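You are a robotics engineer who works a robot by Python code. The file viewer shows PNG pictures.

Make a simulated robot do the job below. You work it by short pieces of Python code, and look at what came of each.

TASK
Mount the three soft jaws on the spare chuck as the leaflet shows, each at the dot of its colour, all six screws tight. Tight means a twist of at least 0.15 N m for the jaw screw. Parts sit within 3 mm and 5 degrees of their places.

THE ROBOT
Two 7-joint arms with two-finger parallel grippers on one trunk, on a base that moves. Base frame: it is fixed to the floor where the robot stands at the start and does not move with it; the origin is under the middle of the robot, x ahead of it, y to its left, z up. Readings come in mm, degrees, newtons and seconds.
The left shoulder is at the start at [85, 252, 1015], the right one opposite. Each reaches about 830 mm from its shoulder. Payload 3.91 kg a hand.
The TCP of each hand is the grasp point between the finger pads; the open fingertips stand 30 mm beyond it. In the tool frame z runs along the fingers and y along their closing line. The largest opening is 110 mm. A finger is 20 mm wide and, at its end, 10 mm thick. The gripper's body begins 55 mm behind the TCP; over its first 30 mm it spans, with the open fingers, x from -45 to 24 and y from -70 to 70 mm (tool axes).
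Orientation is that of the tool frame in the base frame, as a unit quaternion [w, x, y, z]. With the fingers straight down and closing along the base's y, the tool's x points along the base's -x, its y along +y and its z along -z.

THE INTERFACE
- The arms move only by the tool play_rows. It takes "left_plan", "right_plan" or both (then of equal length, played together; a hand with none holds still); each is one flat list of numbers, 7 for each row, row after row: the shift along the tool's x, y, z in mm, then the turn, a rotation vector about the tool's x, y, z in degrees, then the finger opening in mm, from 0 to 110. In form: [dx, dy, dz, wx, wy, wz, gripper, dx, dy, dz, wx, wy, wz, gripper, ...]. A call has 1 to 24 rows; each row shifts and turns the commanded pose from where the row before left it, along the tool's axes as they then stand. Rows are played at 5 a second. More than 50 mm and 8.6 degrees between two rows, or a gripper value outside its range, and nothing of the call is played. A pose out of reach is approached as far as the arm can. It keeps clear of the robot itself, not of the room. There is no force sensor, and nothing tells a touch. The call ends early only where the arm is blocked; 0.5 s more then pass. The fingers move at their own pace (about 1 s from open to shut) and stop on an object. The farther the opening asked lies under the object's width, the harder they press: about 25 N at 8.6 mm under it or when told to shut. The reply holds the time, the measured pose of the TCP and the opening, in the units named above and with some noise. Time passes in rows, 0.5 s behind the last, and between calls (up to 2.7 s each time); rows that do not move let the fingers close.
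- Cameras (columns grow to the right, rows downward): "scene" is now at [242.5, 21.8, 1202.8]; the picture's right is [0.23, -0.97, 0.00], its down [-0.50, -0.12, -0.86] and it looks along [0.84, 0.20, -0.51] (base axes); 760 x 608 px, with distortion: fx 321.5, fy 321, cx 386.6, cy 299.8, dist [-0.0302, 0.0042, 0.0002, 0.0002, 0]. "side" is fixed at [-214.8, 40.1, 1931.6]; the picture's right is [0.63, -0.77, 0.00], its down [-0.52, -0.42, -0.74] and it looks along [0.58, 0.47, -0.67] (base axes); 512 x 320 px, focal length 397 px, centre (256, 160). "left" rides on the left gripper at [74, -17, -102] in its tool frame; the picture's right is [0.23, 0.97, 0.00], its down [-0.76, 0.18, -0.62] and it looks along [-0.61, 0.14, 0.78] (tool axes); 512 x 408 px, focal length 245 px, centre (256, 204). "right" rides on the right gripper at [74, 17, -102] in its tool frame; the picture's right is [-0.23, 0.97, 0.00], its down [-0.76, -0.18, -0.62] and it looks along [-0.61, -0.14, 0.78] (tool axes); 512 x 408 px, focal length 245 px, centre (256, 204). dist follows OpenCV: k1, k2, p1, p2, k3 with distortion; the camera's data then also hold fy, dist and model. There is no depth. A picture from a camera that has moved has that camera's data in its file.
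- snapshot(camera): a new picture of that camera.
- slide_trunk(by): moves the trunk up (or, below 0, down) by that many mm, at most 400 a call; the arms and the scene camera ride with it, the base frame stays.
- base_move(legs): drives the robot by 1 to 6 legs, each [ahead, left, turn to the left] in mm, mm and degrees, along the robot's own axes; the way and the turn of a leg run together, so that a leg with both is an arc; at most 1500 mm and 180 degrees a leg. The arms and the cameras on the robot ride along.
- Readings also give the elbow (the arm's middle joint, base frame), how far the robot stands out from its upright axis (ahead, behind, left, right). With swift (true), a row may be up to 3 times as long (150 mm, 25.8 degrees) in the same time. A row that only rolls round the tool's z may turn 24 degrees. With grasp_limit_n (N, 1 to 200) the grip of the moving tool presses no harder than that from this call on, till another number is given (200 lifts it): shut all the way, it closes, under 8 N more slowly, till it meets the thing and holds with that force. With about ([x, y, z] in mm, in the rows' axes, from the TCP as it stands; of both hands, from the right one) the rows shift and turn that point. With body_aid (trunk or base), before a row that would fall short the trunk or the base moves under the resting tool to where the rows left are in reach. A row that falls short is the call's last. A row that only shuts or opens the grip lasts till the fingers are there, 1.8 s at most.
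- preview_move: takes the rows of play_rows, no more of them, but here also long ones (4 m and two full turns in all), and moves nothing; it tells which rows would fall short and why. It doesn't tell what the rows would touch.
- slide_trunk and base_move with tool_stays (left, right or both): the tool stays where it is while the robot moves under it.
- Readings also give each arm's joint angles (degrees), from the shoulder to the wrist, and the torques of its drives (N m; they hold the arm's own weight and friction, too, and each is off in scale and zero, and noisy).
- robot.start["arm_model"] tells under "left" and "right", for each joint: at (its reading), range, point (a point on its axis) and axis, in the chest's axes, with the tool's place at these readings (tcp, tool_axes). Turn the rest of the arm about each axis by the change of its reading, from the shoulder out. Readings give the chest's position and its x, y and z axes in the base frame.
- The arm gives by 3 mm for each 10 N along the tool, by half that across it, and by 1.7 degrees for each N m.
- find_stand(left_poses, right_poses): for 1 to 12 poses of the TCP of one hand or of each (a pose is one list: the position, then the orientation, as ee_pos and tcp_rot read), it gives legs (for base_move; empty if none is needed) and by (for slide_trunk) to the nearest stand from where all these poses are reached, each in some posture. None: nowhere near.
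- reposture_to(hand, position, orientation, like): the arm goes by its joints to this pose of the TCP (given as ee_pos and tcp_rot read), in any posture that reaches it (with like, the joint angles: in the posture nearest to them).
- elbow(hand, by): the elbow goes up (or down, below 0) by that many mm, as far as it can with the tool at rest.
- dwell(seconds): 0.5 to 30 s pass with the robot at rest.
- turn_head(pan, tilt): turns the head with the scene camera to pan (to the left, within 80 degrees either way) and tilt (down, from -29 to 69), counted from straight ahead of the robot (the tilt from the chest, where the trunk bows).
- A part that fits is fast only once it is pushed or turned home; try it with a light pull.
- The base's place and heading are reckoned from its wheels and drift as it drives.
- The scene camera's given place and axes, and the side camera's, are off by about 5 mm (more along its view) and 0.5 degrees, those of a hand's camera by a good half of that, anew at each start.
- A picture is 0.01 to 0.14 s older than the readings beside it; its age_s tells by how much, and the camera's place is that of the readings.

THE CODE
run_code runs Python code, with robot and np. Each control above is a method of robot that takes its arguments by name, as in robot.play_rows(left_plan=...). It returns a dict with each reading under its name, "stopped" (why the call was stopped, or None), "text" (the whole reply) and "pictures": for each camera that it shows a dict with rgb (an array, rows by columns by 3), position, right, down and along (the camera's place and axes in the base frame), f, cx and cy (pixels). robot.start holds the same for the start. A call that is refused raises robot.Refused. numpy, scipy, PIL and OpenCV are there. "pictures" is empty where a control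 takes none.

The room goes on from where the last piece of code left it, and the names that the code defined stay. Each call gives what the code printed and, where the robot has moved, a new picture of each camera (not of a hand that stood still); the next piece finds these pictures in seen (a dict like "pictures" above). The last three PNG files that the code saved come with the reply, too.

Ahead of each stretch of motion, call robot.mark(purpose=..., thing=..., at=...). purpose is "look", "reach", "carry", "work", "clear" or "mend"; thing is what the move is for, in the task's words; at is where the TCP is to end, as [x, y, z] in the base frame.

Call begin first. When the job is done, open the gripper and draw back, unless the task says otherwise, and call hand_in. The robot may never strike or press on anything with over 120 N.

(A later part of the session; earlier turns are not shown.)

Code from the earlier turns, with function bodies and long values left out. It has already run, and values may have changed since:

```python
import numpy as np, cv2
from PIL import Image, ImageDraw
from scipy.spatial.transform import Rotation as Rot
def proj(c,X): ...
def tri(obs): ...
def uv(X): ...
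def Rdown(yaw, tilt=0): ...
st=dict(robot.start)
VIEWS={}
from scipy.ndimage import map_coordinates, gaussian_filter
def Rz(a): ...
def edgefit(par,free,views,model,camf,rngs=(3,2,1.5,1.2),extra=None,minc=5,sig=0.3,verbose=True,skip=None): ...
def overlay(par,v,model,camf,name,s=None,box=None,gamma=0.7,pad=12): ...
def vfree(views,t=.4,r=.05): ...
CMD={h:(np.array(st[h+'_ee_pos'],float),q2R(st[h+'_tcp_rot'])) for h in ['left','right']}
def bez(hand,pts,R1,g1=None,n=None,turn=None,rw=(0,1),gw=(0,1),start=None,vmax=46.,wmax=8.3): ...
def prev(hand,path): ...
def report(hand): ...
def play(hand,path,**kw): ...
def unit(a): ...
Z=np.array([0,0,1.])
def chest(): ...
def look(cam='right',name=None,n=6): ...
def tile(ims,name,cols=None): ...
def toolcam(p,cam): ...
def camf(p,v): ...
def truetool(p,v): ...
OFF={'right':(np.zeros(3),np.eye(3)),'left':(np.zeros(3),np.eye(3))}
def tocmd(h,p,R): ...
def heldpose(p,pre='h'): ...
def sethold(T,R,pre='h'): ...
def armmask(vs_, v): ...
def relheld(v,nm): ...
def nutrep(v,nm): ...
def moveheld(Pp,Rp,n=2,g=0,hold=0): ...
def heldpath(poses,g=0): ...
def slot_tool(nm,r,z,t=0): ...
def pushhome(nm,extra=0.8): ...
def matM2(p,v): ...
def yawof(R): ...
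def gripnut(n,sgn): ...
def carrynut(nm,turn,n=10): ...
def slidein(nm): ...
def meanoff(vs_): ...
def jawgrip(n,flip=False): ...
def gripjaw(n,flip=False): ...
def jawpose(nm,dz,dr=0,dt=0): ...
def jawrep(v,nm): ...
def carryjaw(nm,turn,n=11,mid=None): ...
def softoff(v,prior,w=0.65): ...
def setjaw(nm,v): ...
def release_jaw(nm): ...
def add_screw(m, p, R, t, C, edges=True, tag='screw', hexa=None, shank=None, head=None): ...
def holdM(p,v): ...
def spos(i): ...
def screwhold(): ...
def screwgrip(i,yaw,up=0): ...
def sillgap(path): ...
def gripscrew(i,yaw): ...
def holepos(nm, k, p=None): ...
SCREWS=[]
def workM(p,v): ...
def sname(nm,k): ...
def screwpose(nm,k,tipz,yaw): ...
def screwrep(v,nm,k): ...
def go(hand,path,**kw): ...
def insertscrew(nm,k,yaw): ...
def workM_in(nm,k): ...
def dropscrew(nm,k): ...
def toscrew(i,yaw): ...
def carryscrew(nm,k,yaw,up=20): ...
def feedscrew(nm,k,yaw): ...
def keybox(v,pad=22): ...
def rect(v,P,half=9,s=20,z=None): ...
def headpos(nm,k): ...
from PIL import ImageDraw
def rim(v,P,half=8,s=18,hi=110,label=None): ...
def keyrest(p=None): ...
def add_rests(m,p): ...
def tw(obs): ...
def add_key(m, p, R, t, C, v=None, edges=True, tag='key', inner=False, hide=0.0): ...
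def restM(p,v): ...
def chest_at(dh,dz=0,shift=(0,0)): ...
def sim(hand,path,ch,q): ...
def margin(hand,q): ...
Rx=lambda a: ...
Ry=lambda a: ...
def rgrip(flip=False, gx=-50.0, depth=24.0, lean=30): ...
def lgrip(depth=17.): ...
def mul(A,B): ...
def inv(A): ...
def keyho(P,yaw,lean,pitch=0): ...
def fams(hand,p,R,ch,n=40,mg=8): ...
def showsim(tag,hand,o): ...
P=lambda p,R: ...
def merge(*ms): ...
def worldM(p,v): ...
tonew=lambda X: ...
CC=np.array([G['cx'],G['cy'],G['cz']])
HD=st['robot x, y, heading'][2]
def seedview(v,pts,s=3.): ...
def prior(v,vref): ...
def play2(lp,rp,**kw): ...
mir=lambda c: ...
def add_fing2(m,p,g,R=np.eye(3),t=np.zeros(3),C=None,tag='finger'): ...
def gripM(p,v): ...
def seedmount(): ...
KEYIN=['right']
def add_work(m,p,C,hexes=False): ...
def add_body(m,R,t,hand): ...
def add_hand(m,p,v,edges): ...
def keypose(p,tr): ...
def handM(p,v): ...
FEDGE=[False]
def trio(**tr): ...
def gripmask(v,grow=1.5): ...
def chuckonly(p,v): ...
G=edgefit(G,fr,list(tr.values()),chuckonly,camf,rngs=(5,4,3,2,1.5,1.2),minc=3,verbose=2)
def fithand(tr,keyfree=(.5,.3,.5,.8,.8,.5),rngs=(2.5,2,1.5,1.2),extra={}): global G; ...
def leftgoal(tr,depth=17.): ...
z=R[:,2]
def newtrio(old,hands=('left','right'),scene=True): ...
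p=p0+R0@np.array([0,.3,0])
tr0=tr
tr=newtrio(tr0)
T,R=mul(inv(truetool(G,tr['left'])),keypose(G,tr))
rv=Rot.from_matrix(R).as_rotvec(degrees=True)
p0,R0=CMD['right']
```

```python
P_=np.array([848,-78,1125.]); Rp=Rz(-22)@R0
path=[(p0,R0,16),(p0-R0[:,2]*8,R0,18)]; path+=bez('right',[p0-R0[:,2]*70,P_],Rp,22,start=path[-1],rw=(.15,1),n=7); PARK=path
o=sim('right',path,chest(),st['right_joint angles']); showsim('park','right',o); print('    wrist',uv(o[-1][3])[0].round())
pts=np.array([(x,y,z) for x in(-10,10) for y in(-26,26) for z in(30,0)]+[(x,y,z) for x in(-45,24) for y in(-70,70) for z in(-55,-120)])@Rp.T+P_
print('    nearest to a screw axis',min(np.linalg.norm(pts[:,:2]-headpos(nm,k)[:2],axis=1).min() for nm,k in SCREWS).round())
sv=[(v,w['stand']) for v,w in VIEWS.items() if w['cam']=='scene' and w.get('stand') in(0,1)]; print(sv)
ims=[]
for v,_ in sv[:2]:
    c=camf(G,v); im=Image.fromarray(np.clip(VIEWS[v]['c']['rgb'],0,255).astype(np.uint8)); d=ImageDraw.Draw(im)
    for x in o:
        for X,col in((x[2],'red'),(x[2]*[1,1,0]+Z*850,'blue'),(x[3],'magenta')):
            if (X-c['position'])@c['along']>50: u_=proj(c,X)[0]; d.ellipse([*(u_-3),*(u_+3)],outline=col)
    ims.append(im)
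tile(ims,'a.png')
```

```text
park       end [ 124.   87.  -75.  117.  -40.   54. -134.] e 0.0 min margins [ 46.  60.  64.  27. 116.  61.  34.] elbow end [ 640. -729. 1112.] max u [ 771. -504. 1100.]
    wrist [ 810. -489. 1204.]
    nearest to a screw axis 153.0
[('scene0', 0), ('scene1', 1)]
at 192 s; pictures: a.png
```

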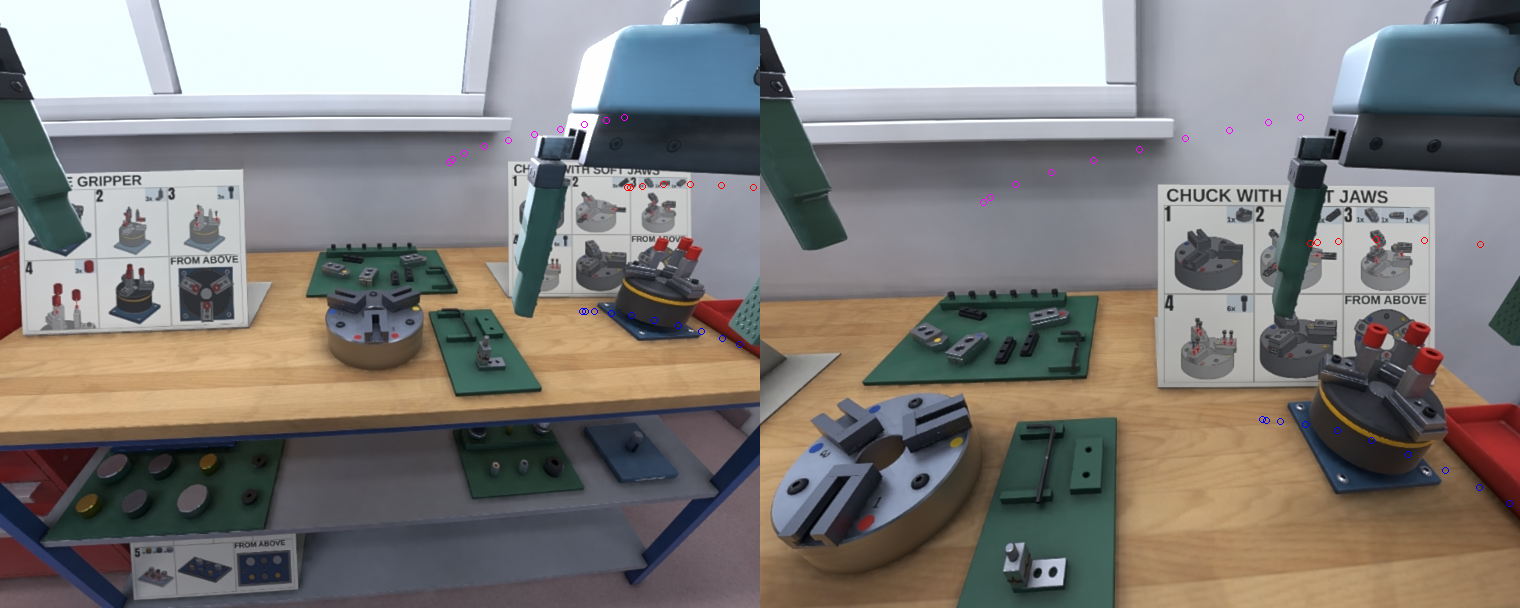

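```python
for a_,b_ in (((662,241),(616,327)),((686,239),(650,321)),((692,253),(673,354))):
    X,e=tri([(camf(G,'scene0'),a_),(camf(G,'scene1'),b_)]); print(uv(X)[0].round(),np.round(e,1).tolist())
for P_,dy,dt in (([848,-78,1125],-22,0),([860,-65,1125],-22,20),([880,-45,1110],-10,30),([900,-10,1090],0,40),([910,10,1080],10,45)):
    P_=np.array(P_,float); Rp=Rz(dy)@Rot.from_rotvec(unit(HD)*-np.radians(dt)).as_matrix()@R0
    path=[(p0,R0,16),(p0-R0[:,2]*8,R0,18)]; path+=bez('right',[p0-R0[:,2]*70,P_],Rp,22,start=path[-1],rw=(.15,1),n=7)
    o=sim('right',path,chest(),st['right_joint angles']); print(P_,dy,dt,Rp[:,2].round(2),len(path)); showsim('park','right',o)
    pts=np.array([(x,y,z) for x in(-10,10) for y in(-26,26) for z in(30,0)]+[(x,y,z) for x in(-45,24) for y in(-70,70) for z in(-55,-120)]+[(x,y,z) for x in(60,115) for y in(-10,45) for z in(-85,-140)])@Rp.T+P_
    print('    wrist',uv(o[-1][3])[0].round(),'lowest elbow',min(x[2][2] for x in o).round(),'nearest to a screw axis',min(np.linalg.norm(pts[:,:2]-headpos(nm,k)[:2],axis=1).min() for nm,k in SCREWS).round(),'chuck in its picture',proj(toolcam(G,'right'),(CC+Z*45-P_)@Rp).round())
```

```text
[ 754. -595. 1009.] [[-0.9, -0.2], [1.4, 0.6]]
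[ 755. -639. 1012.] [[-3.1, -0.6], [5.0, 1.6]]
[ 722. -635.  997.] [[1.2, 0.1], [-2.1, -0.4]]
[ 848.  -78. 1125.] -22 0 [-0.36  0.83 -0.42] 10
  park       end [ 124.   87.  -75.  117.  -40.   54. -134.] e 0.0 min margins [ 46.  60.  64.  27. 116.  61.  34.] elbow end [ 640. -729. 1112.] max u [ 771. -504. 1100.]
    wrist [ 810. -489. 1204.] lowest elbow 1100.0 nearest to a screw axis 153.0 chuck in its picture [[216.  48.]]
[ 860.  -65. 1125.] -22 20 [-0.28  0.65 -0.7 ] 10
  park       end [ 138.   76.  -82.  111.  -54.   72. -119.] e 0.0 min margins [ 32.  64.  64.  33. 110.  43.  34.] elbow end [ 681. -690. 1138.] max u [ 771. -504. 1100.]
    wrist [ 821. -442. 1259.] lowest elbow 1100.0 nearest to a screw axis 146.0 chuck in its picture [[287.  14.]]
[ 880.  -45. 1110.] -10 30 [-0.33  0.47 -0.82] 9
  park       end [ 138.   66.  -85.   99.  -55.   84. -131.] e 0.0 min margins [ 32.  64.  62.  41. 109.  31.  33.] elbow end [ 715. -644. 1154.] max u [ 771. -504. 1100.]
    wrist [ 865. -399. 1265.] lowest elbow 1100.0 nearest to a screw axis 143.0 chuck in its picture [[341.  26.]]
[ 900.  -10. 1090.] 0 40 [-0.3  0.3 -0.9] 9
  park       end [ 138.   55.  -89.   88.  -59.   91. -142.] e 0.0 min margins [ 32.  64.  58.  42. 105.  24.  30.] elbow end [ 742. -588. 1170.] max u [ 771. -504. 1100.]
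    wrist [ 899. -338. 1262.] lowest elbow 1100.0 nearest to a screw axis 132.0 chuck in its picture [[397.  23.]]
[ 910.   10. 1080.] 10 45 [-0.29  0.2  -0.94] 9
  park       end [ 137.   48.  -90.   81.  -62.   96. -153.] e 0.0 min margins [ 33.  64.  57.  42. 102.  19.  19.] elbow end [ 753. -551. 1175.] max u [ 771. -504. 1100.]
    wrist [ 916. -302. 1258.] lowest elbow 1100.0 nearest to a screw axis 123.0 chuck in its picture [[426.  43.]]
at 192 s; pictures: none, as the robot has not moved
```

```python
P_=np.array([890,-50,1108.]); Rp=Rz(-10)@Rot.from_rotvec(unit(HD)*-np.radians(28)).as_matrix()@R0
path=[(p0,R0,16),(p0-R0[:,2]*8,R0,18)]; path+=bez('right',[p0-R0[:,2]*70+Z*10,P_],Rp,22,start=path[-1],rw=(.05,.9),n=8); PARK=path
o=sim('right',path,chest(),st['right_joint angles']); print([uv(x[2])[0].round().tolist() for x in o])
robot.mark(purpose='clear',thing='hex key (right hand lets go)',at=[float(x) for x in P_])
go('right',path); KEYIN[0]='left'; report('left')
tr0=tr; tr=newtrio(tr0); FEDGE[0]=True
fr=vfree([tr['right']],2.,.08); G=edgefit(G,fr,[tr['right']],chuckonly,camf,rngs=(5,4,3,2),minc=3,verbose=1)
fithand(tr,keyfree=(.2,.2,.3,.8,.3,.4))
tile([overlay(G,tr['right'],handM,camf,None,box=(240,0,440,160),s=5),overlay(G,tr['scene'],handM,camf,None,box=(300,230,400,325),s=8)],'a.png')
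```

```text
[[771.0, -504.0, 1100.0], [771.0, -510.0, 1101.0], [768.0, -526.0, 1113.0], [762.0, -547.0, 1127.0], [754.0, -570.0, 1137.0], [744.0, -593.0, 1144.0], [734.0, -613.0, 1148.0], [725.0, -629.0, 1151.0], [718.0, -640.0, 1154.0], [711.0, -650.0, 1152.0]]
10 rows: every row is in reach | sill 170.0
right t 194.6 pos [ 889.3  -49.1 1109.9] err [-0.7  0.9  1.9] rot err [-0.02  0.14  0.06] gap 21.4 
   q [137.7, 67.0, -85.9, 97.7, -53.1, 83.1, -134.1] tq [12.37, -3.74, 8.13, -1.45, 0.34, -0.33, -0.05] elbow uv [ 712.62 -650.29 1151.5 ] chest [361.9, -152.4, 1111.4]
left t 194.6 pos [ 645.6  146.7 1058.5] err [-0.37 -0.61 -0.97] rot err [0.15 0.07 0.16] gap 5.6 
   q [124.8, 39.6, -84.1, 110.7, 118.0, -47.2, 64.1] tq [21.18, -0.24, 9.86, -0.86, 0.37, 1.07, 0.01] elbow uv [ 347.87  279.57 1127.7 ] chest [361.9, -152.4, 1111.4]
n {'r125': 530} med|r|px 0.17

n {'l124': 651, 'r125': 574, 's126': 842} med|r|px 0.17
hx=-0.16(0.16), hy=0.18(0.16), hz=17.50(0.20), hrx=1.11(0.40), hry=0.29(0.16), hrz=0.05(0.17)
true [ 645.42  148.29 1058.59] true-cmd [-0.56  0.98 -0.89] [0.2  0.09 0.08]
key in left [-0.16  0.18 17.5 ] [1.11 0.29 0.05]
true [ 890.89  -49.24 1109.41] true-cmd [0.89 0.76 1.41] [-0.03  0.2   0.19]
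key in right [ 82.92 192.57 224.82] [-28.02   7.33  -5.61]
at 195 s; pictures: scene, right, side, a.png
```

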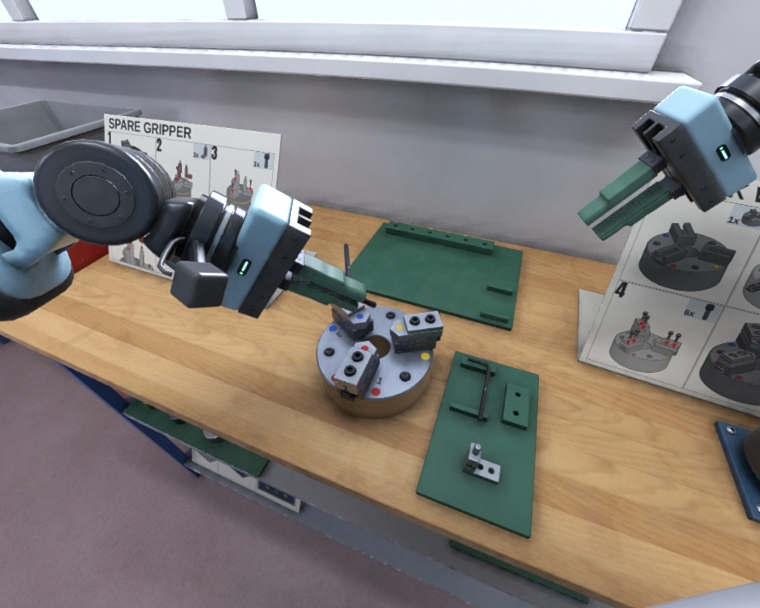

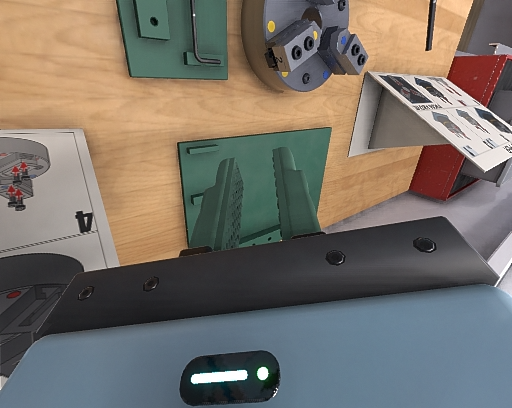

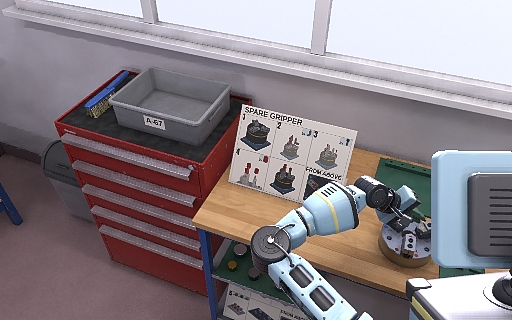

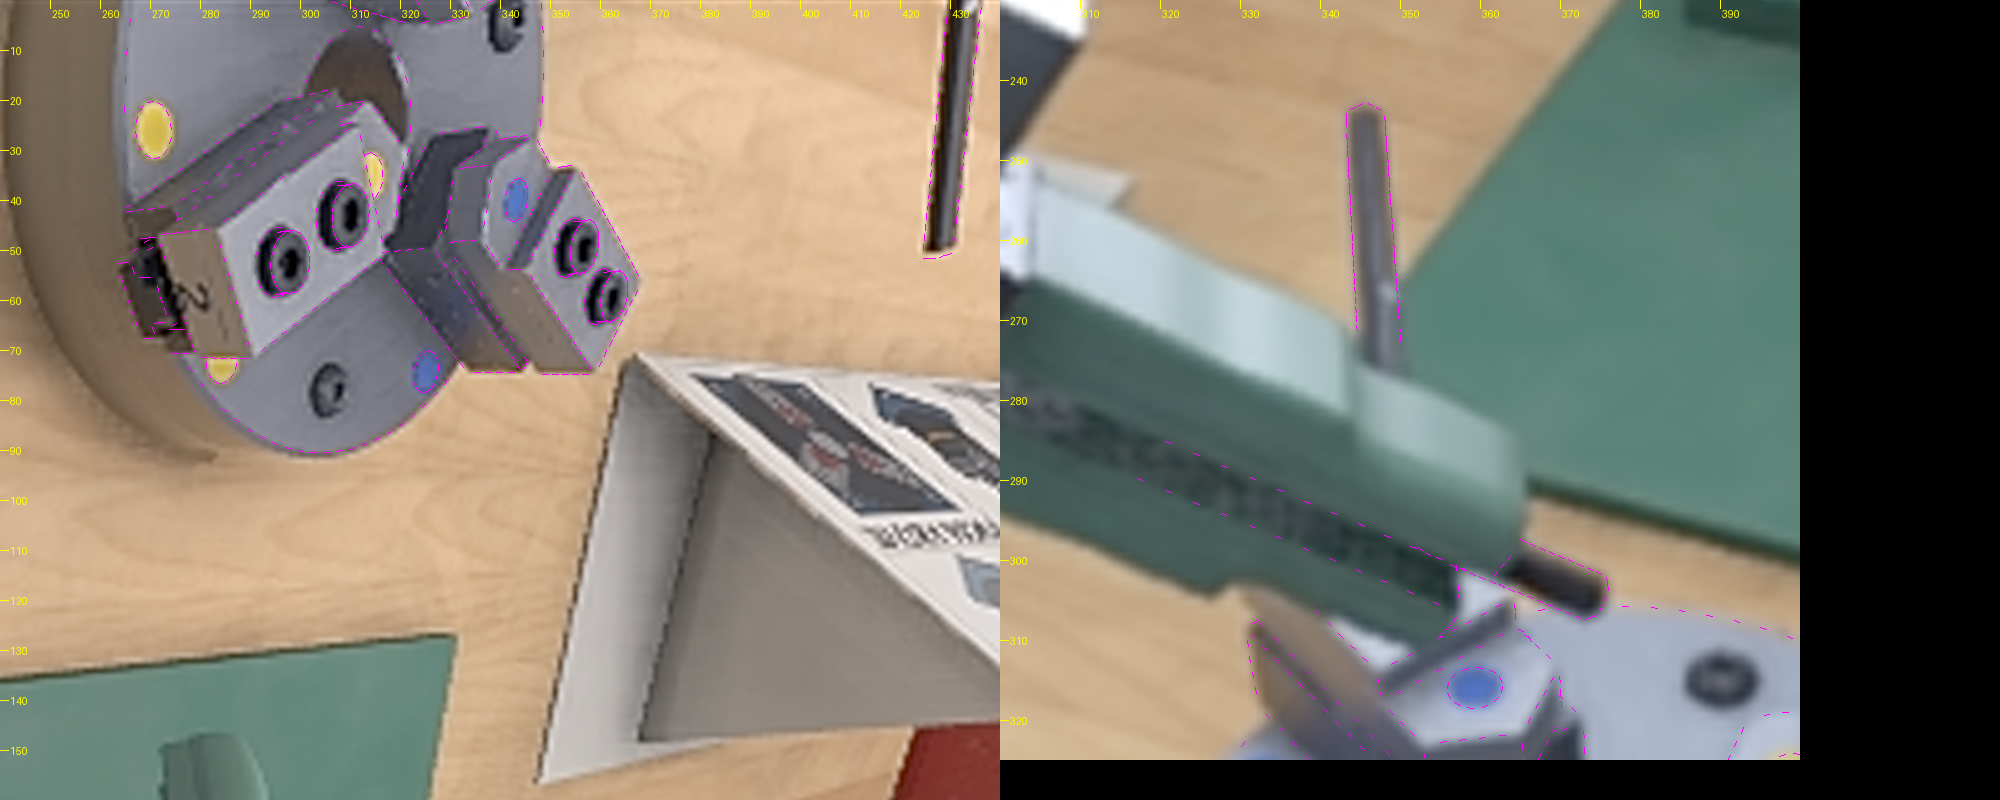

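```python
def hexphase(v,P,r0=2.9,r1=3.6,dz=-.25):
    c=camf(G,v); rr,aa=np.meshgrid(np.linspace(r0,r1,6),np.radians(np.arange(0,360,3.)))
    X=np.c_[(P[0]+rr*np.cos(aa)).ravel(),(P[1]+rr*np.sin(aa)).ravel(),np.full(rr.size,P[2]+dz)]; u_=proj(c,X)
    im=np.asarray(VIEWS[v]['c']['rgb'],float).mean(2); H,Wd=im.shape
    if (u_<2).any() or (u_[:,0]>Wd-3).any() or (u_[:,1]>H-3).any(): return None
    mk=VIEWS[v].get('mask'); 
    if mk is not None and mk[u_[:,1].astype(int),u_[:,0].astype(int)].any(): return None
    I=map_coordinates(im,[u_[:,1],u_[:,0]],order=3).reshape(rr.shape).mean(1); I=np.minimum(I,np.percentile(I,90))
    h=-(I*np.exp(6j*aa[:,0])).mean(); return h/ max(I.mean(),1), np.linalg.norm(c['position']-P)
good={('red',1):['r89','r116','r119','r122','l115','l118','l121','l124'],('red',-1):['r82','r89','r116','r119','r122','l115','l118','l121','l124'],
      ('yellow',1):['r68','r75','r100','r103','r105','r106','r116','r119','r122'],('yellow',-1):['r75','r100','r102','r103','r105','r116','r119','r122'],
      ('blue',1):['r96','r100','r103','r105','r106','r116','r119','r122'],('blue',-1):['r103','r105','r106','r116','r119','r122']}
for i in range(6): G['_r105_%d'%i]=G['_r103_%d'%i]
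PH={}
for key_,vs_ in good.items():
    o=[(v,hexphase(v,headpos(*key_))) for v in vs_]; o=[(v,x) for v,x in o if x]
    s_=sum(x[0]*(130/x[1])**2 for v,x in o); PH[key_]=np.degrees(np.angle(s_))/6%60
    print(key_,round(PH[key_],1),[(v,round(np.degrees(np.angle(x[0]))/6%60,1),round(abs(x[0]),2),round(x[1])) for v,x in o])
ims=[rim(v,headpos(nm,k),label='%s %d %s'%(nm,k,v)) for nm,k,v in [('red',1,'r116'),('red',1,'r122'),('red',1,'l121'),('red',-1,'r116'),('red',-1,'r122'),('red',-1,'l121'),('yellow',-1,'r116'),('yellow',-1,'r122'),('blue',1,'r116'),('blue',1,'r106'),('blue',-1,'r116'),('blue',-1,'r106')]]
tile(ims,'a.png',6)
```

```text
('red', 1) 15.3 [('r89', np.float64(16.8), np.float64(0.08), 165), ('r116', np.float64(16.5), np.float64(0.08), 201), ('r119', np.float64(16.6), np.float64(0.08), 201), ('r122', np.float64(14.2), np.float64(0.06), 201), ('l115', np.float64(15.3), np.float64(0.05), 231), ('l118', np.float64(15.9), np.float64(0.08), 201), ('l121', np.float64(13.1), np.float64(0.13), 202), ('l124', np.float64(14.7), np.float64(0.08), 201)]
('red', -1) 24.0 [('r82', np.float64(28.8), np.float64(0.09), 164), ('r89', np.float64(17.0), np.float64(0.1), 181), ('r116', np.float64(24.4), np.float64(0.09), 196), ('r119', np.float64(22.9), np.float64(0.14), 196), ('r122', np.float64(23.9), np.float64(0.06), 196), ('l115', np.float64(18.8), np.float64(0.08), 240), ('l118', np.float64(25.7), np.float64(0.08), 210), ('l121', np.float64(26.5), np.float64(0.08), 211), ('l124', np.float64(28.2), np.float64(0.05), 210)]
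('yellow', 1) 8.0 [('r68', np.float64(7.6), np.float64(0.08), 162), ('r75', np.float64(6.6), np.float64(0.05), 155), ('r100', np.float64(12.4), np.float64(0.07), 177), ('r103', np.float64(7.4), np.float64(0.1), 168), ('r105', np.float64(7.3), np.float64(0.1), 168)]
('yellow', -1) 21.0 [('r75', np.float64(15.2), np.float64(0.08), 164), ('r100', np.float64(17.1), np.float64(0.1), 165), ('r102', np.float64(20.4), np.float64(0.09), 150), ('r103', np.float64(23.9), np.float64(0.11), 155), ('r105', np.float64(24.0), np.float64(0.11), 155), ('r116', np.float64(19.6), np.float64(0.08), 177), ('r119', np.float64(23.4), np.float64(0.07), 177), ('r122', np.float64(22.2), np.float64(0.1), 178)]
('blue', 1) 26.6 [('r96', np.float64(31.3), np.float64(0.07), 163), ('r100', np.float64(25.3), np.float64(0.12), 187), ('r105', np.float64(27.5), np.float64(0.11), 179), ('r106', np.float64(28.4), np.float64(0.1), 245), ('r116', np.float64(26.2), np.float64(0.08), 239), ('r119', np.float64(13.4), np.float64(0.05), 239), ('r122', np.float64(21.5), np.float64(0.07), 240)]
('blue', -1) 27.5 [('r103', np.float64(29.4), np.float64(0.1), 164), ('r105', np.float64(29.3), np.float64(0.1), 164), ('r106', np.float64(25.2), np.float64(0.15), 234), ('r116', np.float64(19.3), np.float64(0.04), 224), ('r119', np.float64(33.1), np.float64(0.07), 224), ('r122', np.float64(14.3), np.float64(0.05), 224)]
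at 195 s; pictures: a.png
```

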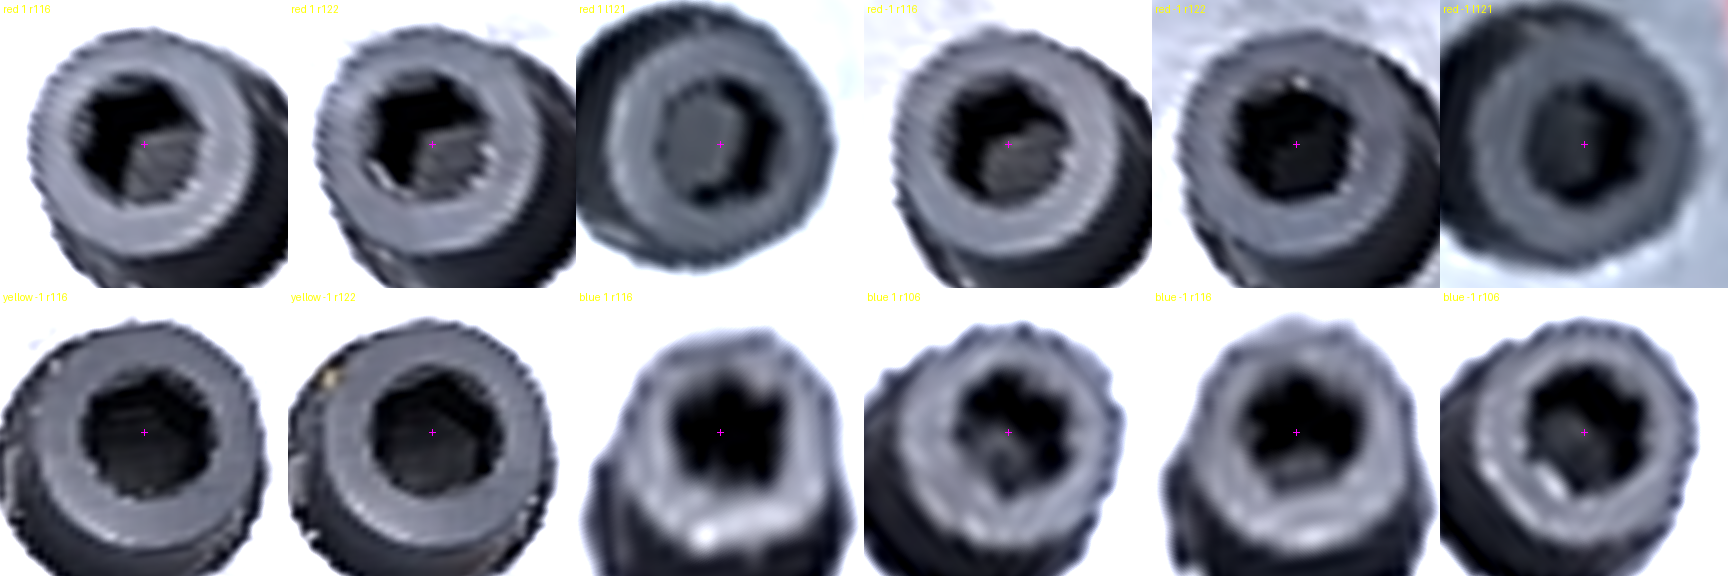

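```python
TIP=np.array([0.,-.15,17.45+G['kS']])
def keycmd(P,h,yaw):
    R=Rdown(yaw); return tocmd('left',np.array(P)+Z*h-R@TIP,R)
def j7of(): return st['left_joint angles'][6]
OFF['left']=(np.array([-.4,.8,-1.]),Rot.from_rotvec([.1,.05,.1],degrees=True).as_matrix())
p0,R0=CMD['left']; p,R=keycmd(headpos('red',1),5,PH[('red',1)]+240)
path=bez('left',[p0+(p-p0)*[.5,.5,0],p+Z*18,p],R,0,turn=PH[('red',1)]+240-HD,rw=(0,.97),wmax=16.5)
print(len(path),prev('left',path)); o=sim('left',path,chest(),st['left_joint angles']); showsim('to red','left',o)
for p_,R_,g in path: print(p_.round(),'tip',(p_+R_@TIP).round(),'end',(p_+R_@[-93,0,17]).round(),'cam',(p_+R_@[100,-18,-100]).round())
```

```text
14 left hand would fall short: row 6, 7, 8, 9, 10, 11, 12, 13, 14 (row 6: joint 6, 7 at its end (1 is at the shoulder); short by 4.0 mm and 12.0 degrees; another posture of the arm reaches the last pose; with body_aid the robot looks for a place from which the rows are in reach)
  to red     end [ 169.   27. -146.  120.  163.  -19.  171.] e 263.9 min margins [ 1.  7.  1. 19.  1.  1.  1.] elbow end [ 320.  205. 1316.] max u [ 472.  166. 1062.]
[ 644.  145. 1059.] tip [ 678.  126. 1027.] end [ 702.  219. 1048.] cam [ 539.   90. 1138.]
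[ 643.  142. 1057.] tip [ 677.  133. 1022.] end [ 677.  229. 1045.] cam [ 561.   60. 1141.]
[ 641.  139. 1055.] tip [ 674.  140. 1018.] end [ 650.  232. 1042.] cam [ 590.   39. 1142.]
[ 639.  137. 1052.] tip [ 669.  145. 1012.] end [ 622.  229. 1038.] cam [ 623.   28. 1142.]
[ 637.  134. 1048.] tip [ 661.  149. 1006.] end [ 596.  218. 1033.] cam [ 656.   28. 1141.]
[ 636.  132. 1043.] tip [ 653.  151. 1000.] end [ 573.  201. 1028.] cam [ 687.   40. 1139.]
[ 635.  130. 1038.] tip [645. 150. 993.] end [ 555.  178. 1023.] cam [ 711.   61. 1137.]
[ 633.  128. 1034.] tip [637. 147. 987.] end [ 544.  153. 1018.] cam [ 727.   89. 1133.]
[ 633.  127. 1029.] tip [631. 142. 981.] end [ 539.  125. 1013.] cam [ 733.  120. 1130.]
[ 632.  126. 1024.] tip [628. 137. 975.] end [ 543.   98. 1008.] cam [ 728.  153. 1126.]
[ 631.  125. 1020.] tip [626. 132. 970.] end [ 553.   73. 1003.] cam [ 713.  182. 1121.]
[ 631.  124. 1016.] tip [626. 127. 966.] end [570.  53. 999.] cam [ 688.  206. 1117.]
[ 631.  124. 1012.] tip [629. 124. 962.] end [592.  39. 995.] cam [ 658.  221. 1112.]
[ 630.  124. 1009.] tip [630. 124. 959.] end [607.  34. 992.] cam [ 638.  225. 1109.]
at 195 s; pictures: scene, side
```

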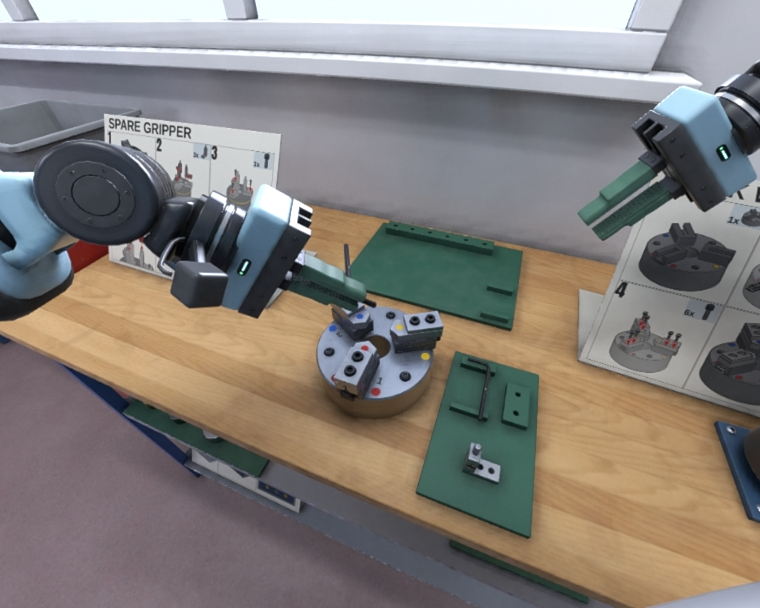

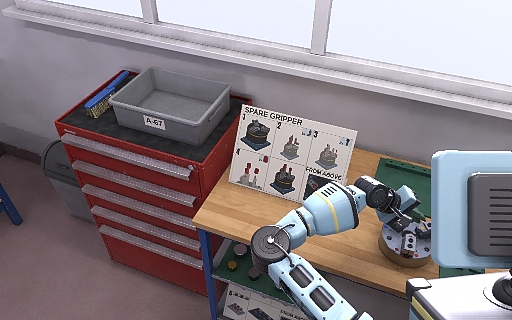

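```python
def Rroll(a): return Rot.from_euler('z',a,degrees=True).as_matrix()
def bezroll(hand,pts,R1,turn,n=None,start=None,rw=(0,1),wmax=8.5,g=0):
    # tilt is blended in the world, the yaw change is a roll about the tool's own z
    p0,R0=CMD[hand] if start is None else start[:2]; Rm=R1@Rroll(turn)
    for n_ in range(n or 1,60):
        base=bez(hand,pts,Rm,g,n=n_,start=(p0,R0,g),rw=rw,wmax=wmax)
        a=np.clip((np.arange(1,len(base)+1)/len(base)-rw[0])/(rw[1]-rw[0]),0,1)
        out=[(p_,R_@Rroll(-turn*a_),g_) for (p_,R_,g_),a_ in zip(base,a)]; pr_=[(p0,R0,g)]+out
        if all(Rot.from_matrix(pr_[i][1].T@pr_[i+1][1]).magnitude()<=np.radians(wmax) for i in range(len(out))): return out
for yw in (75.3,135.3):
    p,R=keycmd(headpos('red',1),5,yw)
    path=bezroll('left',[p0+(p-p0)*[.5,.5,0],p+Z*18,p],R,yw-HD,rw=(0,.95))
    print(yw,len(path),prev('left',path)); o=sim('left',path,chest(),st['left_joint angles']); showsim('to red','left',o)
for p_,R_,g in path: print(p_.round(),'tip',(p_+R_@TIP).round(),'end',(p_+R_@[-93,0,17]).round(),'cam',(p_+R_@[100,-18,-100]).round())
```

```text
75.3 8 every row is in reach
  to red     end [ 148.   13. -105.  101.  116.  -78.  111.] e 0.0 min margins [22. 36. 42. 34. 47. 37. 61.] elbow end [ 434.  163. 1250.] max u [ 434.  163. 1250.]
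135.3 13 every row is in reach
  to red     end [ 155.   11. -113.  101.  123.  -71.  167.] e 0.0 min margins [15. 34. 34. 34. 41. 44.  5.] elbow end [ 424.  143. 1284.] max u [ 424.  143. 1284.]
[ 644.  145. 1059.] tip [ 671.  117. 1026.] end [ 713.  206. 1038.] cam [ 536.  116. 1148.]
[ 642.  142. 1057.] tip [ 667.  116. 1022.] end [ 703.  208. 1028.] cam [ 549.  106. 1159.]
[ 640.  139. 1054.] tip [ 663.  115. 1016.] end [ 691.  210. 1018.] cam [ 563.   95. 1166.]
[ 638.  136. 1050.] tip [ 659.  115. 1010.] end [ 677.  212. 1010.] cam [ 578.   86. 1170.]
[ 637.  133. 1046.] tip [ 655.  114. 1003.] end [ 663.  213. 1002.] cam [ 595.   77. 1170.]
[ 635.  131. 1041.] tip [652. 114. 997.] end [648. 213. 996.] cam [ 612.   70. 1168.]
[ 634.  129. 1036.] tip [648. 115. 990.] end [633. 212. 992.] cam [ 629.   65. 1163.]
[ 633.  127. 1031.] tip [644. 116. 983.] end [618. 211. 989.] cam [ 647.   61. 1156.]
[ 632.  126. 1026.] tip [641. 117. 977.] end [604. 208. 988.] cam [ 664.   59. 1147.]
[ 631.  125. 1021.] tip [637. 118. 971.] end [590. 204. 988.] cam [ 680.   59. 1137.]
[ 631.  124. 1016.] tip [634. 120. 966.] end [578. 198. 990.] cam [ 695.   61. 1126.]
[ 630.  124. 1012.] tip [631. 123. 962.] end [568. 192. 993.] cam [ 709.   64. 1115.]
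[ 630.  123. 1009.] tip [630. 124. 959.] end [564. 189. 992.] cam [ 714.   66. 1109.]
at 195 s; pictures: scene, side
```

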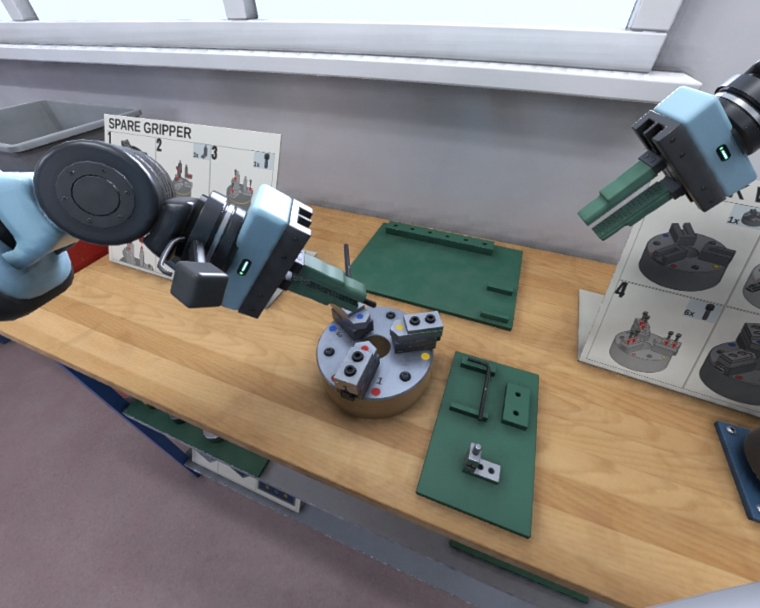

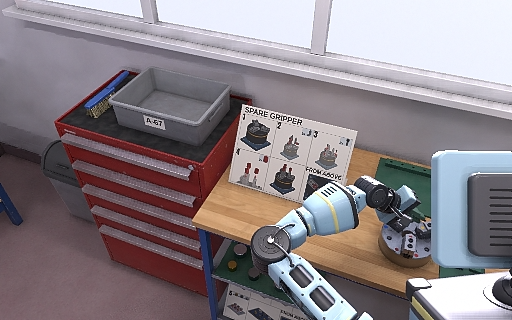

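```python
YAW=[135.3]
robot.mark(purpose='carry',thing='hex key to the red outer screw',at=[float(x) for x in p])
go('left',path); print(st.get("left joints allow a turn about the tool's z of"))
def fitleft(nm,k,prevtr,keyfree=(.15,.15,.15,.5,.2,.2),sz=1.5,scene=True,pic=True,jaw=.3,rngs=(4,3,2,1.5,1.2)):
    tr=newtrio(prevtr,hands=('left',),scene=scene); FEDGE[0]=False
    global G
    fr=vfree([tr['left']],2.,.08)
    if scene: fr.update(vfree([tr['scene']],1.,.06))
    pre=sname(nm,k); jp='j'+nm[0]+'_'
    G=edgefit(G,fr,list(tr.values()),chuckonly,camf,rngs=rngs[:3],minc=3,verbose=0)
    fithand(tr,keyfree,rngs=rngs[2:],extra={pre+'z':(None,sz),pre+'x':(0,.15),pre+'y':(0,.15),jp+'r':(None,jaw),jp+'t':(None,.15)})
    t,R=keypose(G,tr); tip=t+R[:,2]*G['kS']; print('tip-head',tip-headpos(nm,k),'tool tip-head',truetool(G,tr['left'])[0]+truetool(G,tr['left'])[1]@TIP-headpos(nm,k),'yaw',round(yawof(R),1))
    if pic: showleft(tr,nm,k)
    return tr
def showleft(tr,nm,k,name='a.png'):
    ims=[]
    for h,hw,s_ in(('left',42,11),('scene',28,16)):
        if h in tr:
            u_=proj(camf(G,tr[h]),headpos(nm,k)+Z*3)[0].round(); ims.append(overlay(G,tr[h],handM,camf,None,box=np.r_[u_-hw,u_+hw],s=s_,gamma=.6))
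    tile(ims,name)
for i in range(3): G['_%s_%d'%(tr['left'],i)]*=.5
tr=fitleft('red',1,tr)
```

```text
13 rows: every row is in reach | sill 406.0
left t 197.7 pos [ 629.9  123.9 1009.4] err [-0.29  0.41  0.51] rot err [ 0.19  0.26 -0.12] gap 5.5 
   q [156.0, 10.4, -113.8, 100.9, 124.0, -70.5, 166.6] tq [19.78, 2.0, 7.32, -3.64, 0.08, 0.08, -0.03] elbow uv [ 422.21  139.7  1285.9 ] chest [362.1, -152.7, 1109.0]
[350.0, -10.0]
n {'l127': 514, 's128': 513} med|r|px 0.21
hx=-0.06(0.14), hy=0.14(0.12), hz=17.48(0.14), hrx=0.99(0.33), hry=0.26(0.17), hrz=0.22(0.16), wro_z=4.50(0.41), wro_x=-0.05(0.12), wro_y=0.08(0.12), jr_r=66.04(0.08), jr_t=0.28(0.07)
true [ 629.76  123.91 1008.27] true-cmd [-0.44  0.42 -0.63] [ 0.2   0.03 -0.06]
key in left [-0.06  0.14 17.48] [0.99 0.26 0.22]
tip-head [ 0.32 -0.22  5.19] tool tip-head [ 0.05 -0.35  5.21] yaw 134.9
at 198 s; pictures: scene, left, side, a.png
```

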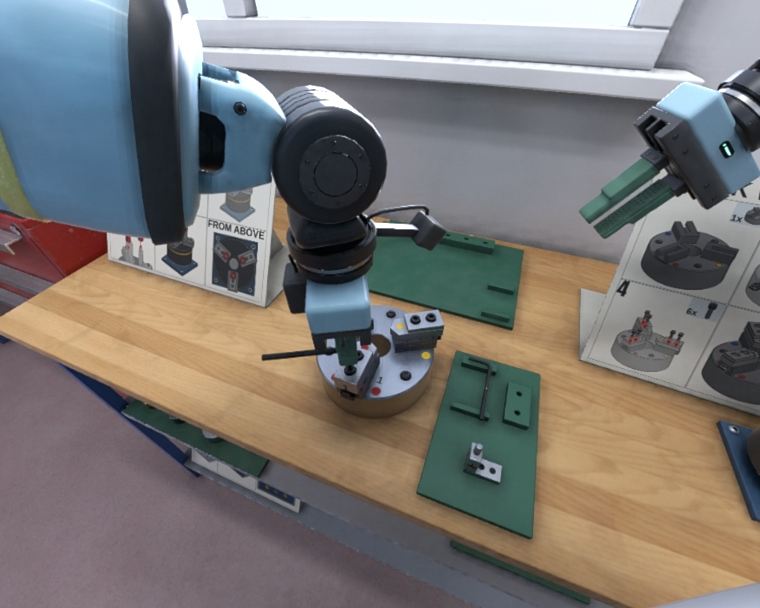

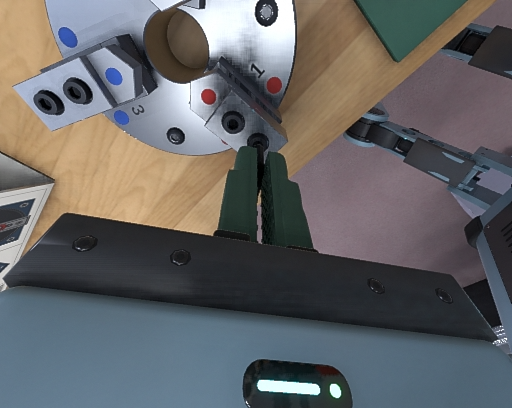

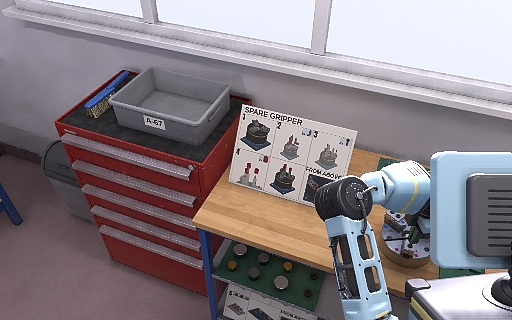

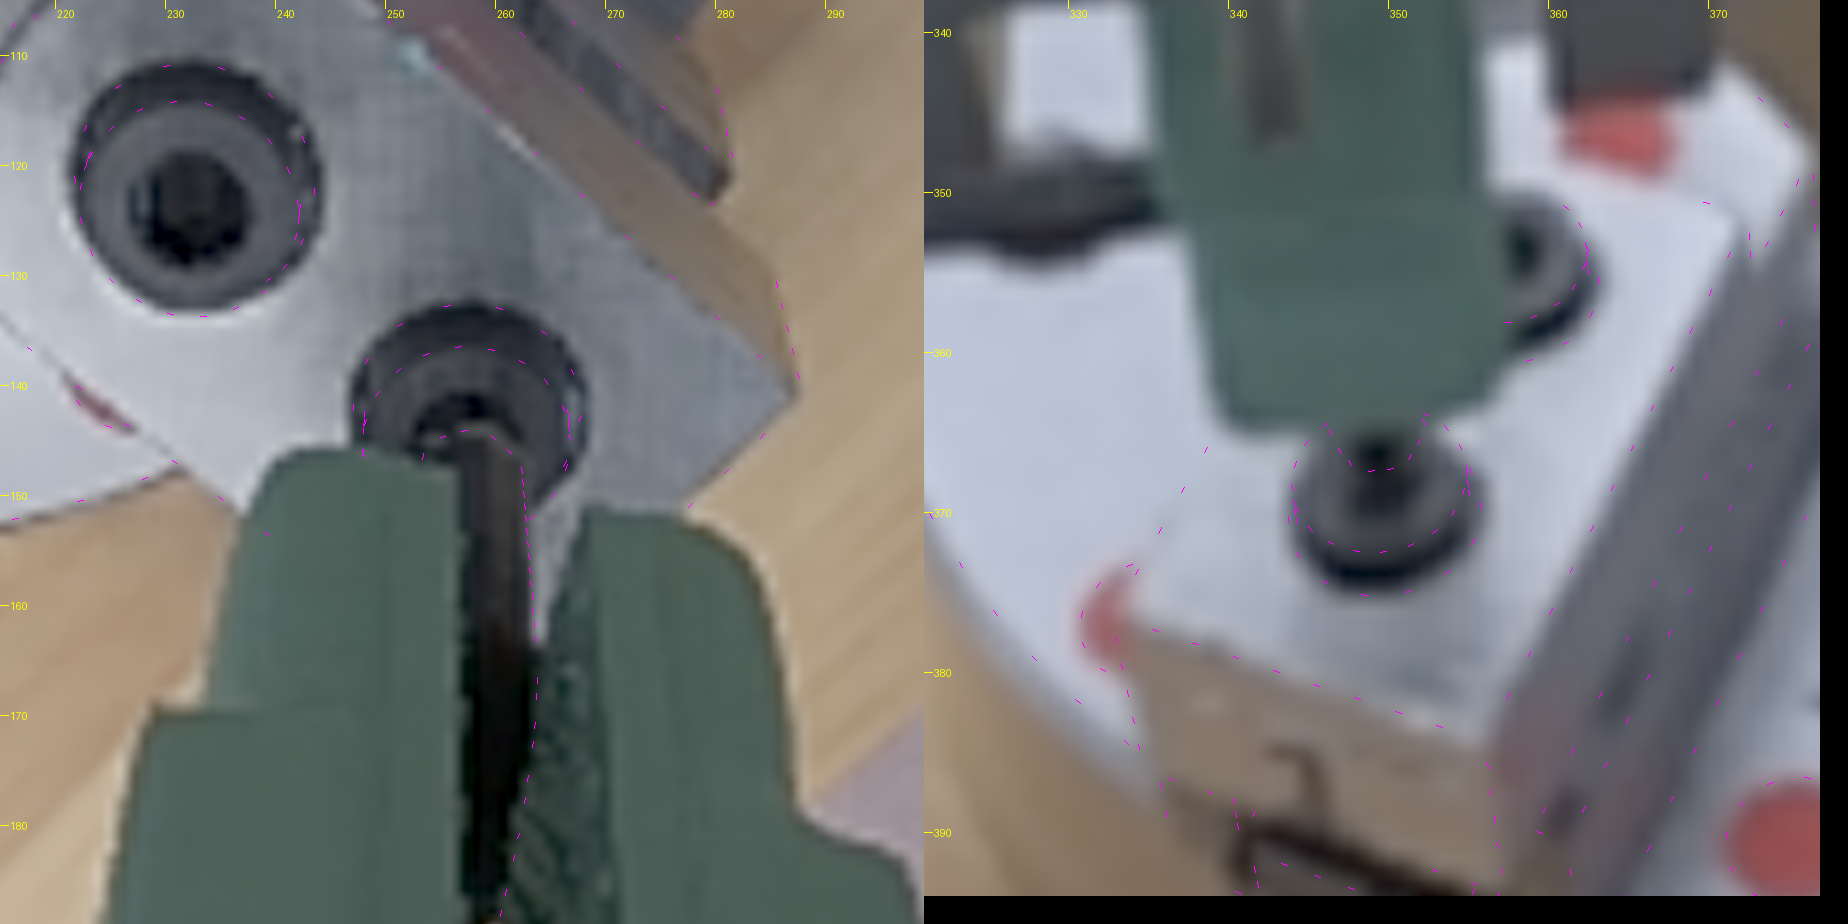

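```python
def tipnow(tr):
    pt,Rt=truetool(G,tr['left']); return pt+Rt@TIP
TIP=np.array([0.,-.3,17.48+G['kS']])
def shiftto(tr,P,hs):
    # rows that take the tip from where it is seen to P + h, at the same orientation
    p0,R0=VIEWS[tr['left']]['cmd']; d=np.array(P)-tipnow(tr); return [(p0+d+Z*h,R0,0) for h in hs]
robot.mark(purpose='work',thing='hex key into the red outer screw',at=[float(x) for x in CMD['left'][0]-Z*9])
play('left',shiftto(tr,headpos('red',1),(2.,0,-1.5,-3.2)))
tr=fitleft('red',1,tr,sz=.5)
```

```text
left t 198.7 pos [ 630.7  123.6 1001.9] err [ 0.67 -0.13  1.38] rot err [ 0.14  0.16 -0.23] gap 5.5 
   q [155.3, 10.3, -114.4, 101.4, 123.2, -69.6, 166.9] tq [19.89, 2.66, 7.65, -4.0, -0.01, 0.18, 0.03] elbow uv [ 425.27  139.83 1282.2 ] chest [362.1, -152.8, 1109.0]
n {'l129': 494, 's130': 485} med|r|px 0.19
hx=-0.04(0.15), hy=0.06(0.13), hz=17.48(0.14), hrx=1.22(0.38), hry=0.27(0.18), hrz=0.26(0.16), wro_z=4.54(0.36), wro_x=-0.07(0.13), wro_y=0.01(0.14), jr_r=66.01(0.07), jr_t=0.30(0.07)
true [ 629.92  124.21 1000.21] true-cmd [-0.11  0.47 -0.31] [ 0.04 -0.01 -0.16]
key in left [-0.04  0.06 17.48] [1.22 0.27 0.26]
tip-head [ 0.67  0.16 -2.91] tool tip-head [ 0.34  0.   -2.92] yaw 134.8
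at 199 s; pictures: scene, left, side, a.png
```

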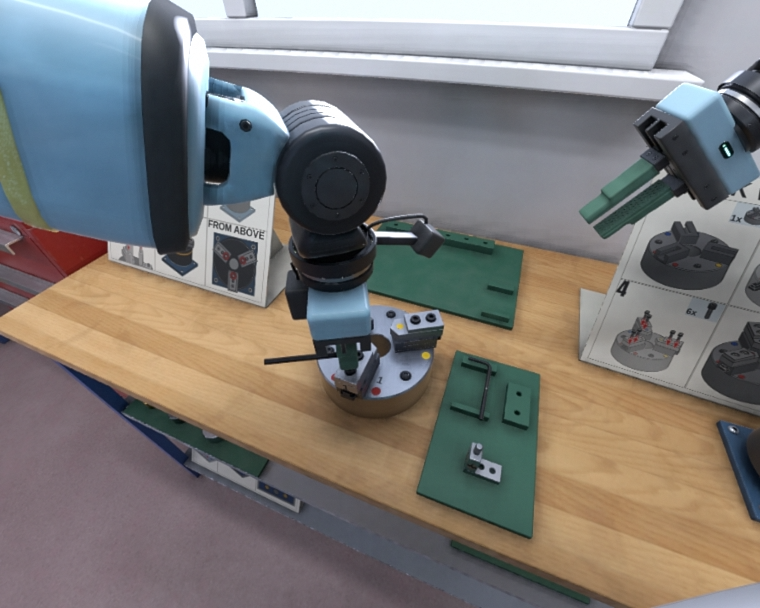

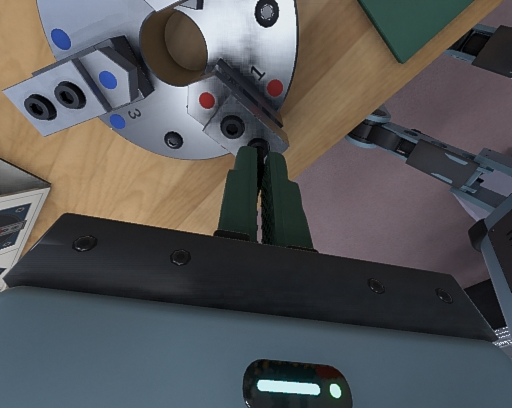

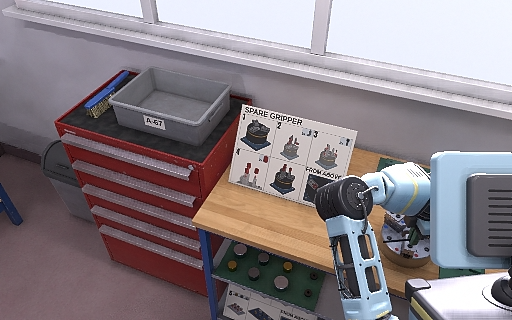

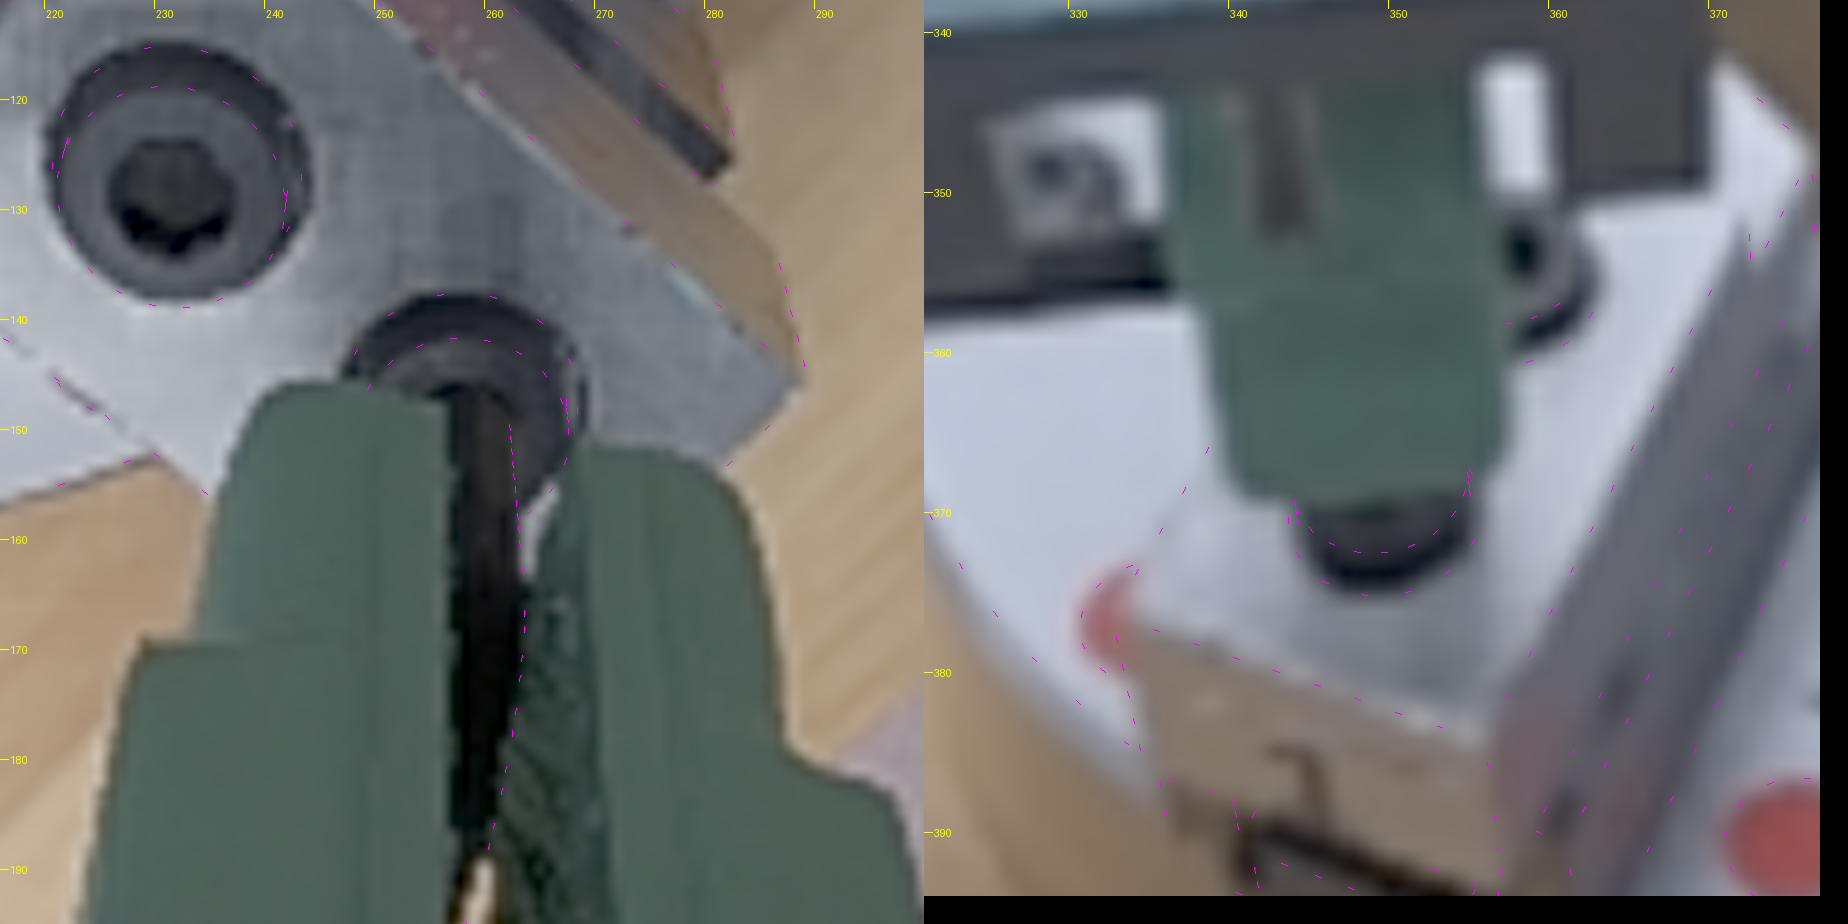

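```python
def rolls(p,R,ang,step=24.):
    n=int(np.ceil(abs(ang)/step-1e-9)); return [(p,R@Rroll(ang*(i+1)/n),0) for i in range(n)]
def tq(n=10):
    T=[];Gp=[];Q=[]
    for i in range(n):
        r=robot.snapshot(camera='side')
        if 'left_joint torques' not in r: return None
        T.append(r['left_joint torques']); Gp.append(r['left_finger_gap']); Q.append(r['left_joint angles'])
    return np.mean(T,0),np.std(T,0),np.mean(Gp),np.mean(Q,0)
print('before',tq())
p0,R0=CMD['left']; p=p0+np.array([-.15,0,-2.])
robot.mark(purpose='work',thing='red outer jaw screw',at=[float(x) for x in p])
play('left',[(p,R0,0)]+rolls(p,R0,144)); TURN={('red',1):144.}
print('after',tq())
tr=fitleft('red',1,tr,sz=2)
```

```text
before None
left t 200.6 pos [630.1 123.4 999.4] err [ 0.22 -0.33  0.88] rot err [ 0.09 -0.06 -0.03] gap 5.5 
   q [139.1, 14.8, -96.5, 101.7, 108.1, -84.8, 30.9] tq [20.64, 1.41, 9.14, -2.17, -0.09, 0.02, -0.03] elbow uv [ 444.77  178.27 1208.  ] chest [362.8, -153.3, 1110.5]
after None
n {'l131': 280, 's132': 382} med|r|px 0.15
hx=-0.05(0.15), hy=0.03(0.13), hz=17.48(0.15), hrx=1.36(0.40), hry=0.26(0.20), hrz=0.26(0.20), wro_z=4.33(0.66), wro_x=-0.02(0.15), wro_y=0.02(0.14), jr_r=65.97(0.11), jr_t=0.24(0.08)
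true [629.4  125.02 998.45] true-cmd [-0.48  1.29 -0.07] [ 0.09 -0.02  0.1 ]
key in left [-0.05  0.03 17.48] [1.36 0.26 0.26]
tip-head [-0.67 -0.16 -4.46] tool tip-head [-0.5   0.26 -4.47] yaw -9.0
at 201 s; pictures: scene, left, side, a.png
```

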